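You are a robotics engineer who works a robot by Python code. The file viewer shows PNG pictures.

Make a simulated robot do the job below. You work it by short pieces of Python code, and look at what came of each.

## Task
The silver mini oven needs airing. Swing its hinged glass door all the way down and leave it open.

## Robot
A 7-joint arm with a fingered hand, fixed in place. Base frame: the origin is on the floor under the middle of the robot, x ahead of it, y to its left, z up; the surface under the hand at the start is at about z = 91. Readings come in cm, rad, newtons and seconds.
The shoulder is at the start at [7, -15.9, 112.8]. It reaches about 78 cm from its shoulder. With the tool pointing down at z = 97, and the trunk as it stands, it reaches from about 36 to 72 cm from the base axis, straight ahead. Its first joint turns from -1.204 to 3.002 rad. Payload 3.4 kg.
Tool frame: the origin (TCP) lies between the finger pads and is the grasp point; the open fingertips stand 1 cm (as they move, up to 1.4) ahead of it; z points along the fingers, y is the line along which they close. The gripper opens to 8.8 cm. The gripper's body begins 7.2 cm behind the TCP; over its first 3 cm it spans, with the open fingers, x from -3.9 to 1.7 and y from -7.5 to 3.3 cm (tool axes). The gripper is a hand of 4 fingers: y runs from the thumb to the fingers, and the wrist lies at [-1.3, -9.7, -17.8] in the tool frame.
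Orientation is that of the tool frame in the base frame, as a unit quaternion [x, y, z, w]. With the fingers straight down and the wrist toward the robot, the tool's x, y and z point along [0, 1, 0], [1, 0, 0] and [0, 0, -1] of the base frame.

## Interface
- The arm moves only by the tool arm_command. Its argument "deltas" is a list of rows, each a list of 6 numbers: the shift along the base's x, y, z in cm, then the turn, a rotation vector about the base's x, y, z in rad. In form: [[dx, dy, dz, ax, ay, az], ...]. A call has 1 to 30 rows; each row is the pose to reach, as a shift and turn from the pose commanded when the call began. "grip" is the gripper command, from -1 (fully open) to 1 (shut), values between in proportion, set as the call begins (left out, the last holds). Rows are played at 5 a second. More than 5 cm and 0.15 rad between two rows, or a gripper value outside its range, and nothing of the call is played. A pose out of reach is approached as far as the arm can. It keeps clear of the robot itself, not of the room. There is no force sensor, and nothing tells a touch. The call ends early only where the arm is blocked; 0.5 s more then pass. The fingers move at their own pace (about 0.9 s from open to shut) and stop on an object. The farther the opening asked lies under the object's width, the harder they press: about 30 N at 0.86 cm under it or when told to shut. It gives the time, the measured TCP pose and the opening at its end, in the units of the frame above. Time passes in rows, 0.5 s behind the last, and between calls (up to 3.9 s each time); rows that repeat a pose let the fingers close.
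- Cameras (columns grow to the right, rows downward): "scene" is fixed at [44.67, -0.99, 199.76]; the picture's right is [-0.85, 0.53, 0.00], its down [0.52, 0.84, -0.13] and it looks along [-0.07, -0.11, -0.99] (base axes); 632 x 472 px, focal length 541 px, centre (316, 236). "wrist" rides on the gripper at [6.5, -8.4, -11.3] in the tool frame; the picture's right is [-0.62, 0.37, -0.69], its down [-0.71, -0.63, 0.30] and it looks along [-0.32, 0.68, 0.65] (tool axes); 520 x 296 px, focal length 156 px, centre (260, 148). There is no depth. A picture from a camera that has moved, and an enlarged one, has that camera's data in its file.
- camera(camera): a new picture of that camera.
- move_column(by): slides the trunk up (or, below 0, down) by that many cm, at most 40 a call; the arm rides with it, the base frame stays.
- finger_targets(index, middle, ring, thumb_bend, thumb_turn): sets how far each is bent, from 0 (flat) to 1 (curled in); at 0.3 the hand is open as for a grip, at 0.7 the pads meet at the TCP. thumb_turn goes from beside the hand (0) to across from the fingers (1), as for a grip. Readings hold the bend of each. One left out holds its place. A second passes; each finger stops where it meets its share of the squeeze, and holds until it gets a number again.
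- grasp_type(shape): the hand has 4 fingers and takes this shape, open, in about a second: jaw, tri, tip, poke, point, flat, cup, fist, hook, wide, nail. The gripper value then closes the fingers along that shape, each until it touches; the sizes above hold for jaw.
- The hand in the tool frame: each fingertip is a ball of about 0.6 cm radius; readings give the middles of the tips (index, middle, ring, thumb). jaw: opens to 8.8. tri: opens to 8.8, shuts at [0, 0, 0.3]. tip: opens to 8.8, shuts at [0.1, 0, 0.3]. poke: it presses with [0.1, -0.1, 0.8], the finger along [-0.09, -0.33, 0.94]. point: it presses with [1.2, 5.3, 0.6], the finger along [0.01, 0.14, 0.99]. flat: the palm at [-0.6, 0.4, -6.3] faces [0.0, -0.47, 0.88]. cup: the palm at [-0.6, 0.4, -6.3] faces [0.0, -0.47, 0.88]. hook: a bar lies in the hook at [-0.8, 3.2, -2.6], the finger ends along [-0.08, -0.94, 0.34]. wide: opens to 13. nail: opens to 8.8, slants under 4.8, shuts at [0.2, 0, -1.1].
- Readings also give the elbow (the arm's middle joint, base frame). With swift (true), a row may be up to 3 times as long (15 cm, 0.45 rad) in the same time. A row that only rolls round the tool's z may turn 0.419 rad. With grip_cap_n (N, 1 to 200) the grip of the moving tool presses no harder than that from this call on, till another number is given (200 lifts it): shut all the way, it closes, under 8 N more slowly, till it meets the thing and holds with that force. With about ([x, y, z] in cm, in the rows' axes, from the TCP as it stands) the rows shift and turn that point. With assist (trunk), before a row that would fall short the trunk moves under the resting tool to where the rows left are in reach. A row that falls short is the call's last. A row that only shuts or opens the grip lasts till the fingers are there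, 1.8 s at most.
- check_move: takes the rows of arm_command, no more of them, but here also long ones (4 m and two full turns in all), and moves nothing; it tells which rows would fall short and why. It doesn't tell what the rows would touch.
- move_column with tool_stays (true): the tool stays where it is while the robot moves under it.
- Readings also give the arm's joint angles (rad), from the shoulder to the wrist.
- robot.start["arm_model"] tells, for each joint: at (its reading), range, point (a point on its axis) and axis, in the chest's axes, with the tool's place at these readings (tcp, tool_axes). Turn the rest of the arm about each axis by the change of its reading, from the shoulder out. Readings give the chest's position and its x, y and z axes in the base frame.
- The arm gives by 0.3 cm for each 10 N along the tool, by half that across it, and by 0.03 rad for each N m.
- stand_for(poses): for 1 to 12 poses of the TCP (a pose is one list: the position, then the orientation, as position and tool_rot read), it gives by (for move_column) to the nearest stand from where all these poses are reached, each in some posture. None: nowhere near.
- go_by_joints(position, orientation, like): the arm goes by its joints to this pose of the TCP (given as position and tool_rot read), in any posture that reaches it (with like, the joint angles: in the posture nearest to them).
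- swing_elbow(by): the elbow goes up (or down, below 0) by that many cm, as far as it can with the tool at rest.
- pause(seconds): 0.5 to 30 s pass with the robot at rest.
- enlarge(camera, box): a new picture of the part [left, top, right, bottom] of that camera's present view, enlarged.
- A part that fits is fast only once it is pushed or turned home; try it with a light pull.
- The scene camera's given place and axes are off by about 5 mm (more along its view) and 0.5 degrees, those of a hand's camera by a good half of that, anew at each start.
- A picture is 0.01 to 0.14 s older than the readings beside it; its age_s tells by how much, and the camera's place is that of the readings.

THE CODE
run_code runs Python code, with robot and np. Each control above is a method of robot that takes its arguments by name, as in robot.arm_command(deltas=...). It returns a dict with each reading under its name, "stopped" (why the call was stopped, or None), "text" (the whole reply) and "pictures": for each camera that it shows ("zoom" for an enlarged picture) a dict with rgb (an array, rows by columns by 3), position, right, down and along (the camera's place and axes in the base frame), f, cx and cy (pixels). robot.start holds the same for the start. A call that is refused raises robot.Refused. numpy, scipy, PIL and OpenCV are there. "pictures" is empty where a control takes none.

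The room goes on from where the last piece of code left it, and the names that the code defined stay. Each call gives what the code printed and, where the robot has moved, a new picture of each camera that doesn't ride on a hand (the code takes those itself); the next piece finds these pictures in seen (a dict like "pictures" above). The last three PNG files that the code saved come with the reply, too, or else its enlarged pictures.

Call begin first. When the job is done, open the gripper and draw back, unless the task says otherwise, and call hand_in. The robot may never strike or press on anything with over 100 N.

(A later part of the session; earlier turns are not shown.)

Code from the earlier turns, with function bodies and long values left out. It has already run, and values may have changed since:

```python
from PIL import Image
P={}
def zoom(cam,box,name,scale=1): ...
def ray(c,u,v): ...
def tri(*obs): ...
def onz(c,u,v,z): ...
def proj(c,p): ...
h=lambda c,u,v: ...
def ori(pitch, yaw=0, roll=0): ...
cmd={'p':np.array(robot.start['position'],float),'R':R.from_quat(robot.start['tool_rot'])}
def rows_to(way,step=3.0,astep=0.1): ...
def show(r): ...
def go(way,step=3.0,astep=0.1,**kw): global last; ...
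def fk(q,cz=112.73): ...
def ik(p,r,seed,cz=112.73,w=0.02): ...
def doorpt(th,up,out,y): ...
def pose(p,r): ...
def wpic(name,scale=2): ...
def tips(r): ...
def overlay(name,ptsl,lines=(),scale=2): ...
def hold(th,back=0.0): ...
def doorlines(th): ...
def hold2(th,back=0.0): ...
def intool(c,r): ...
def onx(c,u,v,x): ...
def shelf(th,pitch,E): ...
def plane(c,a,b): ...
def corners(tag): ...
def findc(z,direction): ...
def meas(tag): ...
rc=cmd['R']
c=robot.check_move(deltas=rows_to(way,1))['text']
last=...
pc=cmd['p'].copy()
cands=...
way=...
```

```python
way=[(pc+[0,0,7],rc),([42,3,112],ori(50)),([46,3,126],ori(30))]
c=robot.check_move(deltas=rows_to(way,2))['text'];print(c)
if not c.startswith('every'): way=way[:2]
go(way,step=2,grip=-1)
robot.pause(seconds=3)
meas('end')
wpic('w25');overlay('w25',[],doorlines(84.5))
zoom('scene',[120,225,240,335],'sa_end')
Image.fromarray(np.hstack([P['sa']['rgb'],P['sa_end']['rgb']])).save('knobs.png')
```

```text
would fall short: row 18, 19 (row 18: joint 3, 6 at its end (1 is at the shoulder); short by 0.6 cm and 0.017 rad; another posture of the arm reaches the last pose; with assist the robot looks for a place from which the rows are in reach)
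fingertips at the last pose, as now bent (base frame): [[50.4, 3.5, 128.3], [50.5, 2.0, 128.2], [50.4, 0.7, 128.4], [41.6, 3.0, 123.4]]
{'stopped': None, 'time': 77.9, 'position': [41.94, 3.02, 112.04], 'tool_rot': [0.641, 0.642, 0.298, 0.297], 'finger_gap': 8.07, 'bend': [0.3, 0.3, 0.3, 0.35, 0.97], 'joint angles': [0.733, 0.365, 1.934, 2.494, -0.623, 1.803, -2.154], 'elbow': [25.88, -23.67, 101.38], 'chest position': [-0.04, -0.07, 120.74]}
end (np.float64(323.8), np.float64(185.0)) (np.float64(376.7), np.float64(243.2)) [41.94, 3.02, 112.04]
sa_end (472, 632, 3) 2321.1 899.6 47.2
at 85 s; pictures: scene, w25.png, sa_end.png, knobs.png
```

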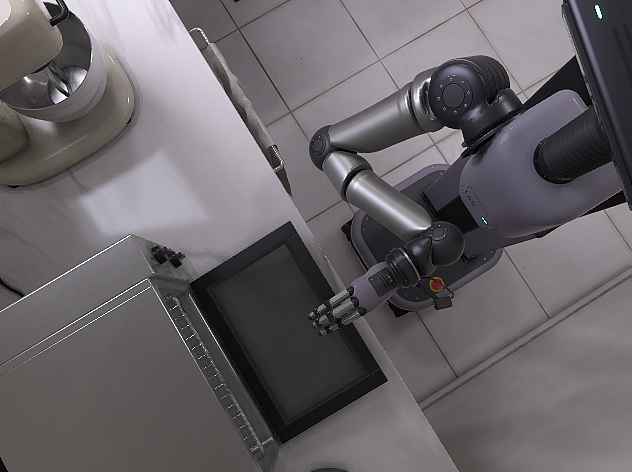

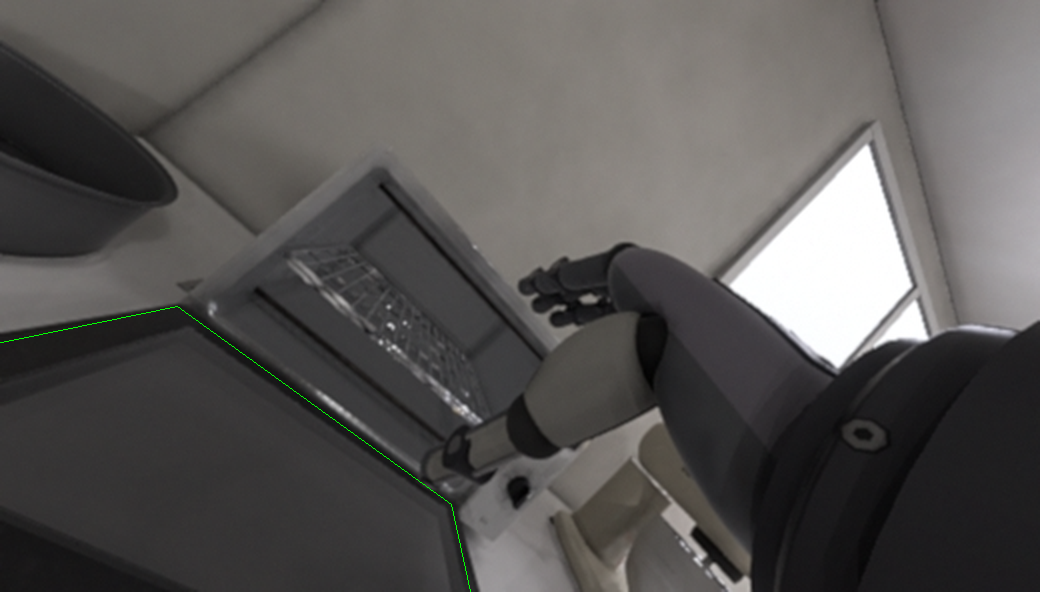

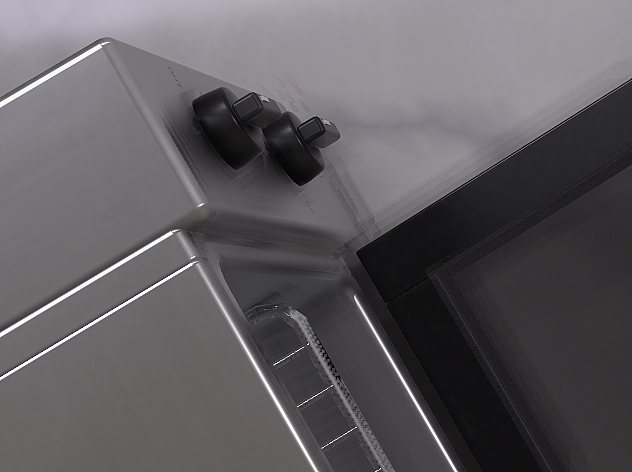

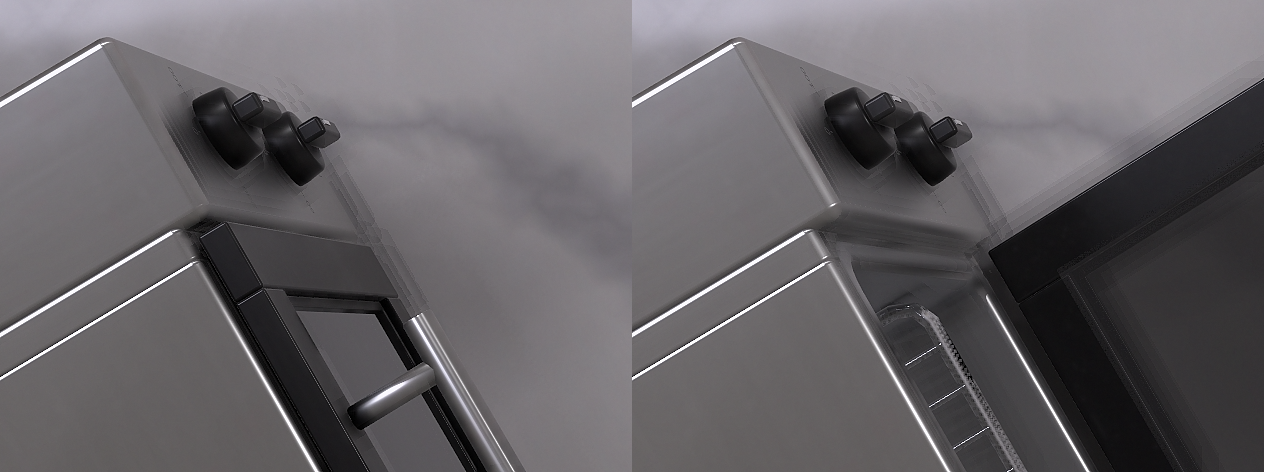

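Request:
hand_in()

```text
Handed in.
```

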